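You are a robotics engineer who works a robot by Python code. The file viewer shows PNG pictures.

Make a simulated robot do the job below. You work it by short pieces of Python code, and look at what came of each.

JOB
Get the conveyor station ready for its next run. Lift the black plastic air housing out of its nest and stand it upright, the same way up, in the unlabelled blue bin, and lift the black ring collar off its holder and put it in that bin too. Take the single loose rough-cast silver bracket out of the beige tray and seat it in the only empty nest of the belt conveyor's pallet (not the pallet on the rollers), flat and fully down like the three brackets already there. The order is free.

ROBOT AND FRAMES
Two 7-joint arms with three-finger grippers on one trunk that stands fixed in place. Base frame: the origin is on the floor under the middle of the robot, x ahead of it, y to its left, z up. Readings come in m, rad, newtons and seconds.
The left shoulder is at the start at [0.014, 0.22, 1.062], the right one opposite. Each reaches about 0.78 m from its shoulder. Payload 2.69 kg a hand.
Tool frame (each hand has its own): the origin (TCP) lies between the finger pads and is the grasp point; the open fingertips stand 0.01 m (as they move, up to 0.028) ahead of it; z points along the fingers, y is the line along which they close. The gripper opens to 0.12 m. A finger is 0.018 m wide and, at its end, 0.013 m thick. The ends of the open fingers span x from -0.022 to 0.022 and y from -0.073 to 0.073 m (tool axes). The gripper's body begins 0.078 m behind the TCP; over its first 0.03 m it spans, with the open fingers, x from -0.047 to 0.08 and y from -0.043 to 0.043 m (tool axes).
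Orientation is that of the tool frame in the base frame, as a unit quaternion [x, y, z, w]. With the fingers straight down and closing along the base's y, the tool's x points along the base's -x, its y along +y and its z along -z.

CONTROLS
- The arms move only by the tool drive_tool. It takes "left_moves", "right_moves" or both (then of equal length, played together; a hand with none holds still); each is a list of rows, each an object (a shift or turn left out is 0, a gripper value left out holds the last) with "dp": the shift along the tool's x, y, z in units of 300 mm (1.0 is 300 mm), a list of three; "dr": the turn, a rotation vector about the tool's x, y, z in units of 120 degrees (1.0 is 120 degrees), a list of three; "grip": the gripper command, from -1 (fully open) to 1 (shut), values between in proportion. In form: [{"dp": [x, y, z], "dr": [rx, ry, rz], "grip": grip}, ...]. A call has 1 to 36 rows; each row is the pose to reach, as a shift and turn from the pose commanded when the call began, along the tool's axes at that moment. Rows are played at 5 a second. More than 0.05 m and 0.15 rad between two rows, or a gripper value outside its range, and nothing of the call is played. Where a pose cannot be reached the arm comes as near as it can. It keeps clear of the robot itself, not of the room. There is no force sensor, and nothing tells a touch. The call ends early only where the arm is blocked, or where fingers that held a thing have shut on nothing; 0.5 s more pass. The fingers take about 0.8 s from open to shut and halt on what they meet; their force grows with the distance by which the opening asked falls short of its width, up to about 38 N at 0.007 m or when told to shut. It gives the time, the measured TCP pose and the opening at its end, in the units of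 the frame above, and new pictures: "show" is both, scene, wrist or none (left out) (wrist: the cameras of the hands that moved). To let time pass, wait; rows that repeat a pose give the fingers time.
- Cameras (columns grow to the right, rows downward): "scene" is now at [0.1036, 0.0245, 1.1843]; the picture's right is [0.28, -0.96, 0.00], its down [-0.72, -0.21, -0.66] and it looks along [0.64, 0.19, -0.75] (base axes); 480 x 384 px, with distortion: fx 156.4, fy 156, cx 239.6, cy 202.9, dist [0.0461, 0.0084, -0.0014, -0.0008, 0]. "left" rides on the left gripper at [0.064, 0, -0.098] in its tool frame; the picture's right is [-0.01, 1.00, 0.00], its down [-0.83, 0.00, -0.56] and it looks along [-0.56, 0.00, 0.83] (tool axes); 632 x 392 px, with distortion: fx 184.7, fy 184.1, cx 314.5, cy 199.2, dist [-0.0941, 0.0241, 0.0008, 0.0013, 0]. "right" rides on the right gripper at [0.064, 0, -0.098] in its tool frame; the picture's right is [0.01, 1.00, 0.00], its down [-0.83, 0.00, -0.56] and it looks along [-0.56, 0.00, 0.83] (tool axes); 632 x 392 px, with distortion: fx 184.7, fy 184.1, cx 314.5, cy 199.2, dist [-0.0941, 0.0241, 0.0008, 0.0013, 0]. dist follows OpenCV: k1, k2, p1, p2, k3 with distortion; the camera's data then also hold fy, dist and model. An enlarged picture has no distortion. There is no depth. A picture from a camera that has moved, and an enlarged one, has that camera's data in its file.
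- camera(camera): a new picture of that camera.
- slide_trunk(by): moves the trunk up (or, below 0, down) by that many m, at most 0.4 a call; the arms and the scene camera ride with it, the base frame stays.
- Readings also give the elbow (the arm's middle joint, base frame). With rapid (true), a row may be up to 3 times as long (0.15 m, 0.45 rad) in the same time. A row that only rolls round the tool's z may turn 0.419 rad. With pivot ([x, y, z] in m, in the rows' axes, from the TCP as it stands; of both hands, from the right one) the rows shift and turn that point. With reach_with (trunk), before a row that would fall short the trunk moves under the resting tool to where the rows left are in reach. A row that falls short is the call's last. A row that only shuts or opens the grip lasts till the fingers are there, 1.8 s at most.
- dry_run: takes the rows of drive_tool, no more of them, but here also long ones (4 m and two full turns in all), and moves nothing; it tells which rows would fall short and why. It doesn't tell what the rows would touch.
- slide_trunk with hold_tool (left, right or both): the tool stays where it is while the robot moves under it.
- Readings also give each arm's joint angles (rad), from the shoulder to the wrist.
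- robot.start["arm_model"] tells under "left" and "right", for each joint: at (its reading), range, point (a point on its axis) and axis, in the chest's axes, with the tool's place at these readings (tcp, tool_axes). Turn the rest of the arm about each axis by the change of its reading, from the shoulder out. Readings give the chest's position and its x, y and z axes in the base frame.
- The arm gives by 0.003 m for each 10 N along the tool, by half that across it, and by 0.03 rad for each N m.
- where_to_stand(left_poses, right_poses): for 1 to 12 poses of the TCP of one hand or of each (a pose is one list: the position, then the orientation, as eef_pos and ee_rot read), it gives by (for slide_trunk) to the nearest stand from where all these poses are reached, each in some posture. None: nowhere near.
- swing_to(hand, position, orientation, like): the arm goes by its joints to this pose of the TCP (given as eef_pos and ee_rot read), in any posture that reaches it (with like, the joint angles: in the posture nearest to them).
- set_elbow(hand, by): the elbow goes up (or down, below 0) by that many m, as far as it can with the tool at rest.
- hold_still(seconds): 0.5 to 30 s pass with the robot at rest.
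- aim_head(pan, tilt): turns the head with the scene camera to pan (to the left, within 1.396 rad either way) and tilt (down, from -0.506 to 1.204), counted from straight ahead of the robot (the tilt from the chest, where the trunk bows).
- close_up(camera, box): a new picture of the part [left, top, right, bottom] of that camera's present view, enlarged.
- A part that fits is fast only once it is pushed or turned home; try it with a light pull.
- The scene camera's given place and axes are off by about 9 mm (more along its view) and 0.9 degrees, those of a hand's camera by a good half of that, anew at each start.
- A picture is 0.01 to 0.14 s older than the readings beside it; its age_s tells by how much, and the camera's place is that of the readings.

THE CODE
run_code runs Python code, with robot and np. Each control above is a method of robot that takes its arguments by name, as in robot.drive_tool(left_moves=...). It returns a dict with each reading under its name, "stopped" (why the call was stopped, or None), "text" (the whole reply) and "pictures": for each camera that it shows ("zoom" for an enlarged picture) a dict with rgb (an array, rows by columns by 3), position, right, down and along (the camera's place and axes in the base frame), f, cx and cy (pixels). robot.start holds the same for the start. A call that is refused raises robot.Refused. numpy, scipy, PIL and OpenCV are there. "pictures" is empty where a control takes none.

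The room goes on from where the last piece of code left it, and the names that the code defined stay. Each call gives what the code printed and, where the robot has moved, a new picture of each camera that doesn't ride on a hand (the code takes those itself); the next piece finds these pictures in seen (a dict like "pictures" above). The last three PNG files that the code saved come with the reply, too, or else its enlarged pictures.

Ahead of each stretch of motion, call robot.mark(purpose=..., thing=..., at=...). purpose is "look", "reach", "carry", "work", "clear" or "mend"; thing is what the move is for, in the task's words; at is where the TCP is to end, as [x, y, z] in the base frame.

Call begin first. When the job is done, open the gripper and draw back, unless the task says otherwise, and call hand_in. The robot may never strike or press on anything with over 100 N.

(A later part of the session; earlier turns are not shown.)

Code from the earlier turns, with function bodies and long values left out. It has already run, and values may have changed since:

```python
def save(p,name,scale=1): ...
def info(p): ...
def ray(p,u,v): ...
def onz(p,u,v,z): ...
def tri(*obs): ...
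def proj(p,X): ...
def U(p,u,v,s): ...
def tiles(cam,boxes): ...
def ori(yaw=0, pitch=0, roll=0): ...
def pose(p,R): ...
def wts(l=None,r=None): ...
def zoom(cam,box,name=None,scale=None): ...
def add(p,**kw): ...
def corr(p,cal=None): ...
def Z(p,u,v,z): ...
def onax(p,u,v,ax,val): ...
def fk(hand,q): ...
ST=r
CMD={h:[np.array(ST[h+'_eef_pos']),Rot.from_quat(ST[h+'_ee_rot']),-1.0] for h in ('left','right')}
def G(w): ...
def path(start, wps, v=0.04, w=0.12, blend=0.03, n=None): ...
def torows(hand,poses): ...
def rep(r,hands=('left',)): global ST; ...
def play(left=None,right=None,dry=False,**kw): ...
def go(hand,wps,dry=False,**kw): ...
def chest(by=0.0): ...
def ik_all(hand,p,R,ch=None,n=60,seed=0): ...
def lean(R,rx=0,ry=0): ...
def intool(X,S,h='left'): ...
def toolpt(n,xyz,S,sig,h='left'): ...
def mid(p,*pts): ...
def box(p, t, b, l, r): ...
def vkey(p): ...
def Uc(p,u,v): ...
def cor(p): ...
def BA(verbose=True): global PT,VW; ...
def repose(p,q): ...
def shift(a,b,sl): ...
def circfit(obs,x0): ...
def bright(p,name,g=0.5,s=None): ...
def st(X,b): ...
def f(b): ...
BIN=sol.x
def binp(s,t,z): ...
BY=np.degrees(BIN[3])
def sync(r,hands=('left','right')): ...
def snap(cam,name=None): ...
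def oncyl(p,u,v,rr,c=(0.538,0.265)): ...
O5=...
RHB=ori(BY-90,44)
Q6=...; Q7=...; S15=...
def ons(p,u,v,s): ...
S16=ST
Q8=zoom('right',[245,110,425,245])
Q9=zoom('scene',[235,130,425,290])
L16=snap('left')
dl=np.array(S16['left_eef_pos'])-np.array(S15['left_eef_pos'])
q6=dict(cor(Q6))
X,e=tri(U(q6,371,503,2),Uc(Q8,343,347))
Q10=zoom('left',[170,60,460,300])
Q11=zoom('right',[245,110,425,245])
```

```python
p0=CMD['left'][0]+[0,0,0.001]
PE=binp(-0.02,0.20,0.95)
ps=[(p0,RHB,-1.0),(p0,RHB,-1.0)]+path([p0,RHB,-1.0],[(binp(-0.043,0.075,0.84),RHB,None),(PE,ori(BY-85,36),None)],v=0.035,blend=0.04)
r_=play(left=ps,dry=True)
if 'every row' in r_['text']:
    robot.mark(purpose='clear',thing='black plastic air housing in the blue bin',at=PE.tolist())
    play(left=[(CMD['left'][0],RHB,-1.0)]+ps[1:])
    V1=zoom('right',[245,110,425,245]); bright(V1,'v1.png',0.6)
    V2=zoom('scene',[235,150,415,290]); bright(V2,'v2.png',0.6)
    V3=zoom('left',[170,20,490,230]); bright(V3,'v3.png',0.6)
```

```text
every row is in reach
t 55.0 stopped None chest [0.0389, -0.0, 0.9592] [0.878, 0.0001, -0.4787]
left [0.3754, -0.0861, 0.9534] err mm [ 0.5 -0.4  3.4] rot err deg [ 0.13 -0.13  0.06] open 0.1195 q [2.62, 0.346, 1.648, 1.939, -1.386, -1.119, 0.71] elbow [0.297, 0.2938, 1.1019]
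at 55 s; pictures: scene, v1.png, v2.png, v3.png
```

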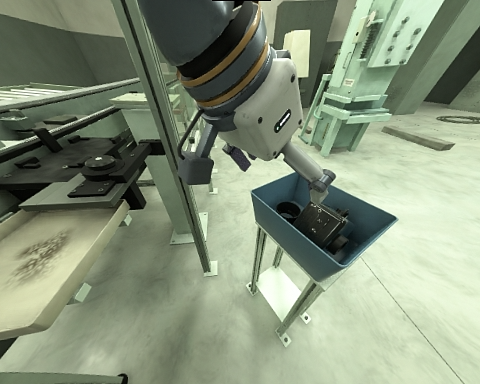

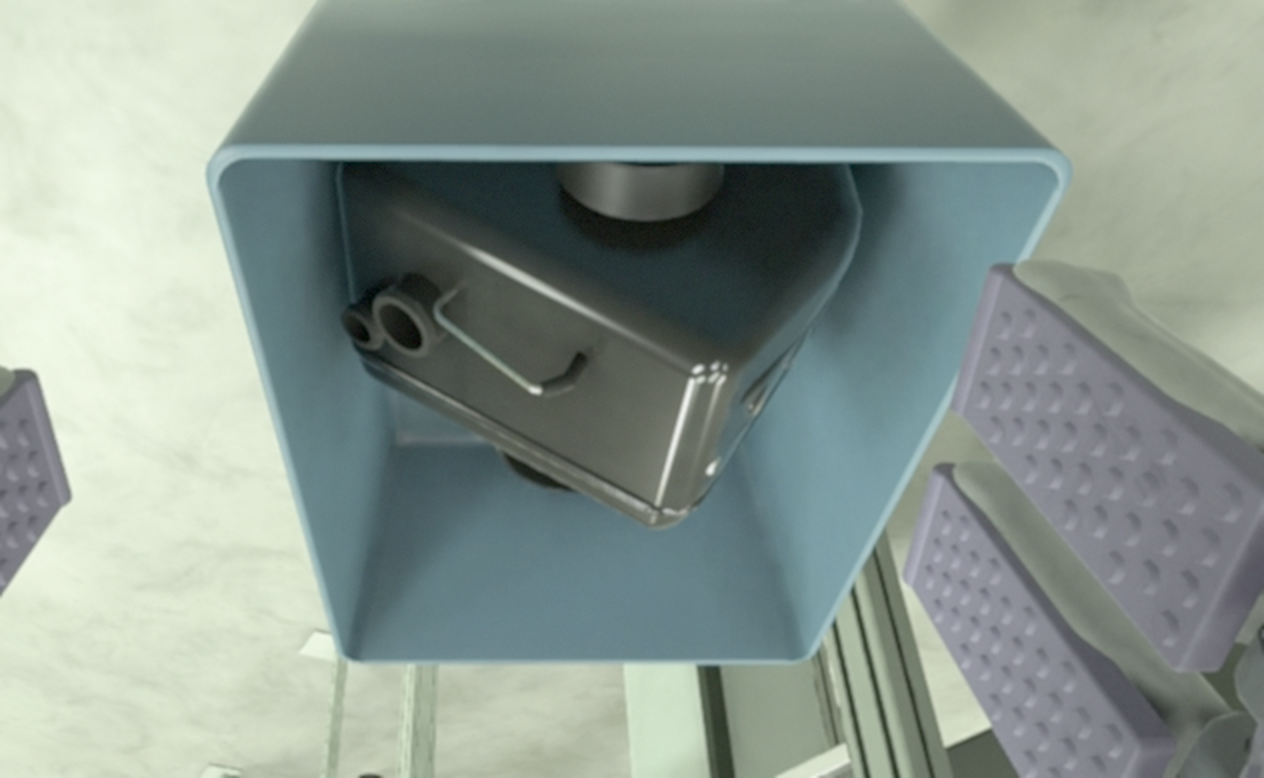

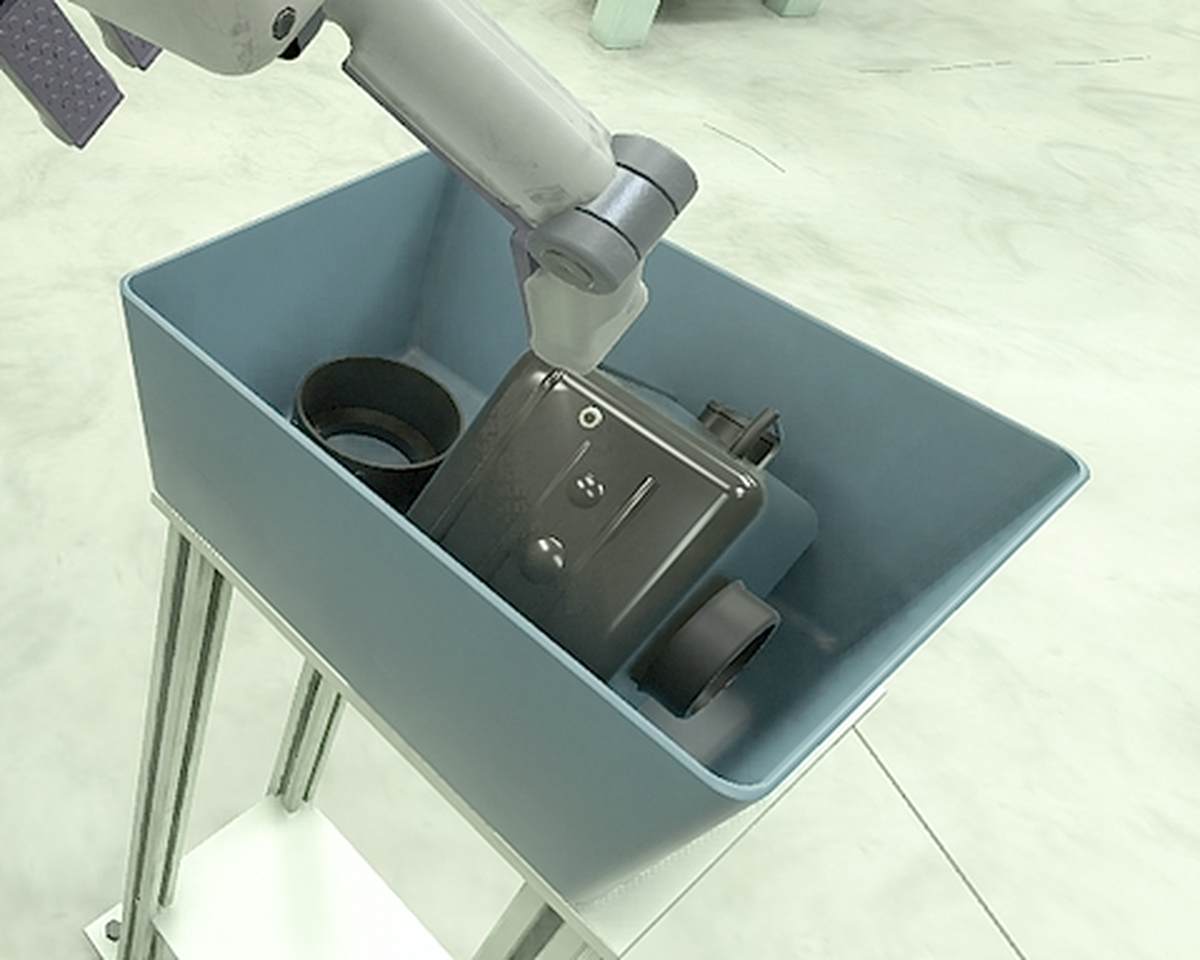

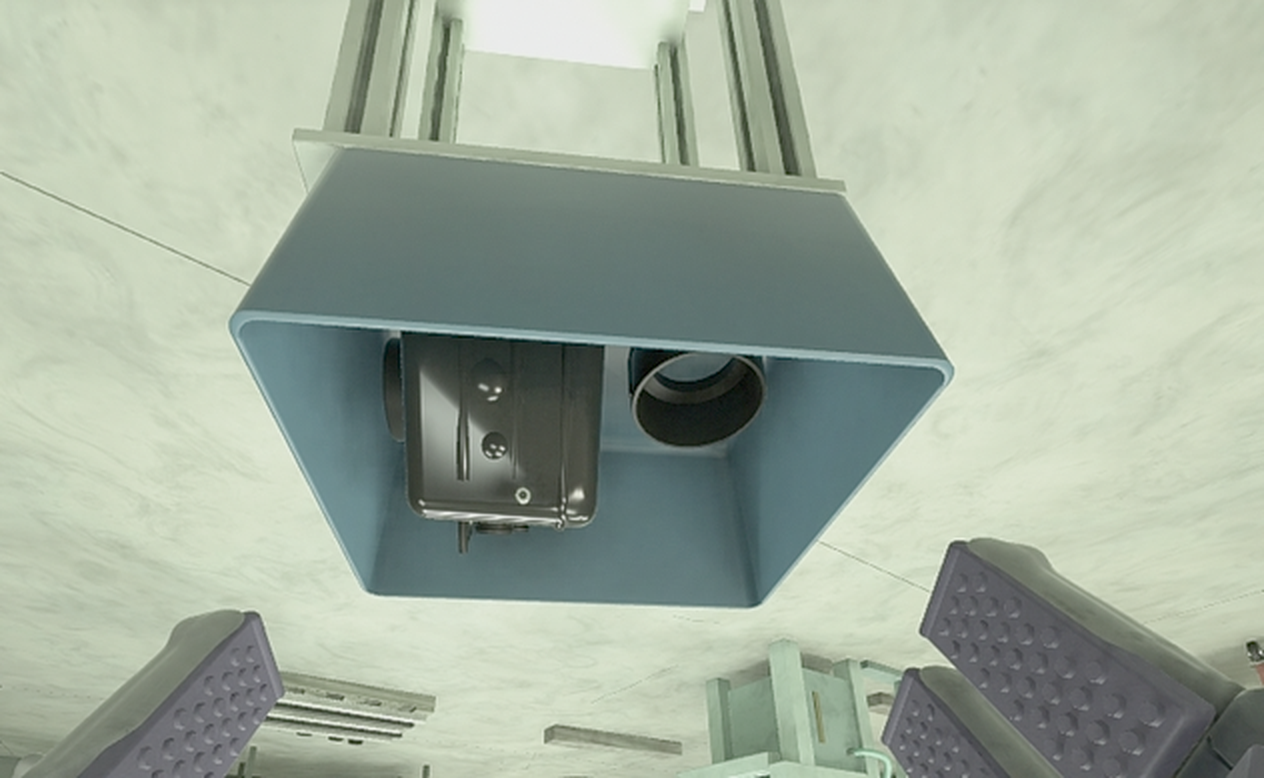

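```python
X,e=tri(Uc(V2,590,416),Uc(V3,522,495),Uc(V1,712,467)); print('ring',X,e,'-> base z',X[2]-(PT['ring'][2]-0.868))
X2,e=tri(Uc(V2,742,488),Uc(V3,420,508),Uc(V1,708,373)); X3,e=tri(Uc(V2,552,376),Uc(V3,562,519),Uc(V1,662,514)); print('ridge ends',X2,X3)
print('bin corner',st(Z(V2,1087,468,0.78),BIN),st(Z(O5,1087,468,0.78),BIN))
Rn=snap('right'); uv=proj(corr(Rn),[PT[n] for n in ('cap','d1a','pal','sm1','d3a')]); print(uv)
V4=zoom('right',[490,255,632,320],'v4.png')
print(proj(corr(V4),[PT[n] for n in ('cap','d1a','pal','sm1','d3a')])*2)
```

```text
ring [ 0.4388 -0.2376  0.7957] [0.0018, 0.0025, 0.0011] -> base z 0.64900920970664
ridge ends [ 0.3979 -0.2707  0.7991] [ 0.4652 -0.2385  0.797 ]
bin corner [-0.14606585 -0.11295057] [-0.14620635 -0.11321563]
[[678.90468405 308.14637833]
 [598.58464481 284.67595693]
 [725.60587361 267.98673308]
 [658.78507198 288.70548407]
 [499.60619706 291.78481219]]
[[1489.78696121  491.47865904]
 [1012.47819085  354.07199863]
 [1744.63164067  113.21181593]
 [1400.85926366  343.77035896]
 [ 109.36736309  442.52642305]]
at 55 s; pictures: v4.png
```

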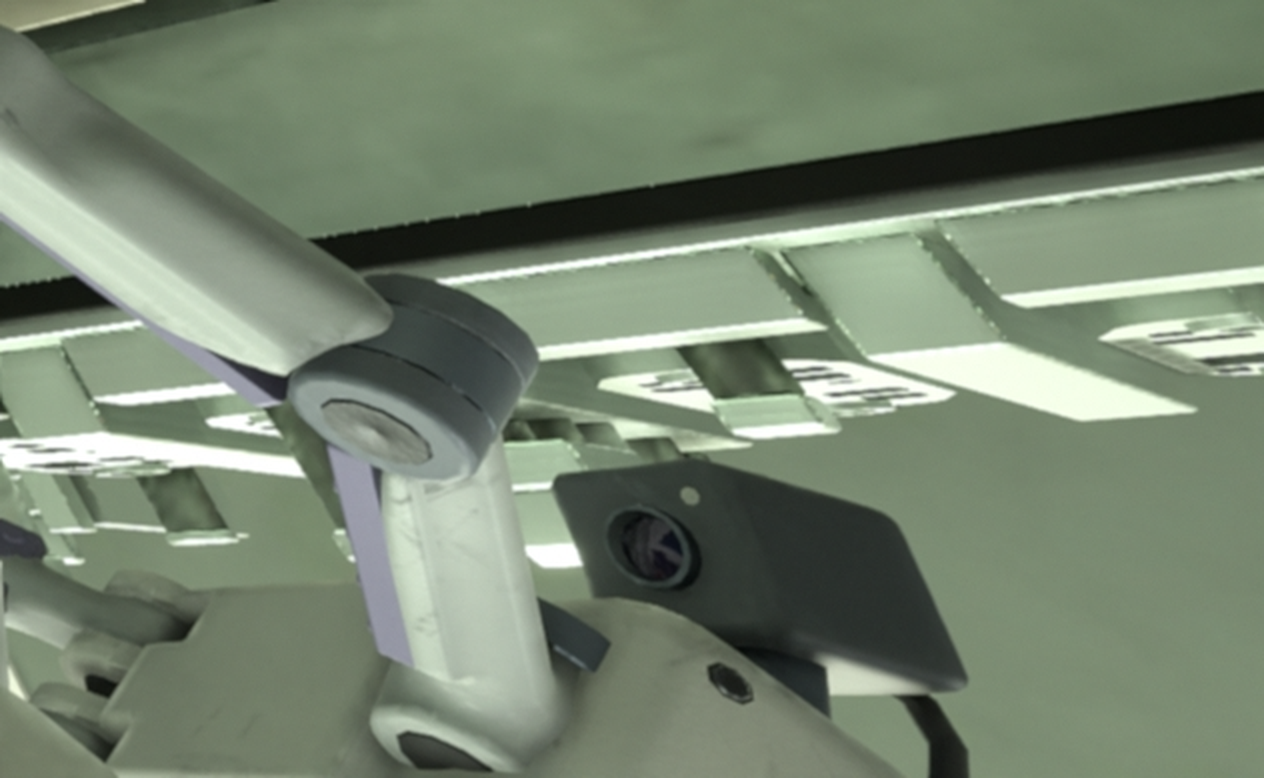

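Request:
hand_in()

```text
Handed in.
```

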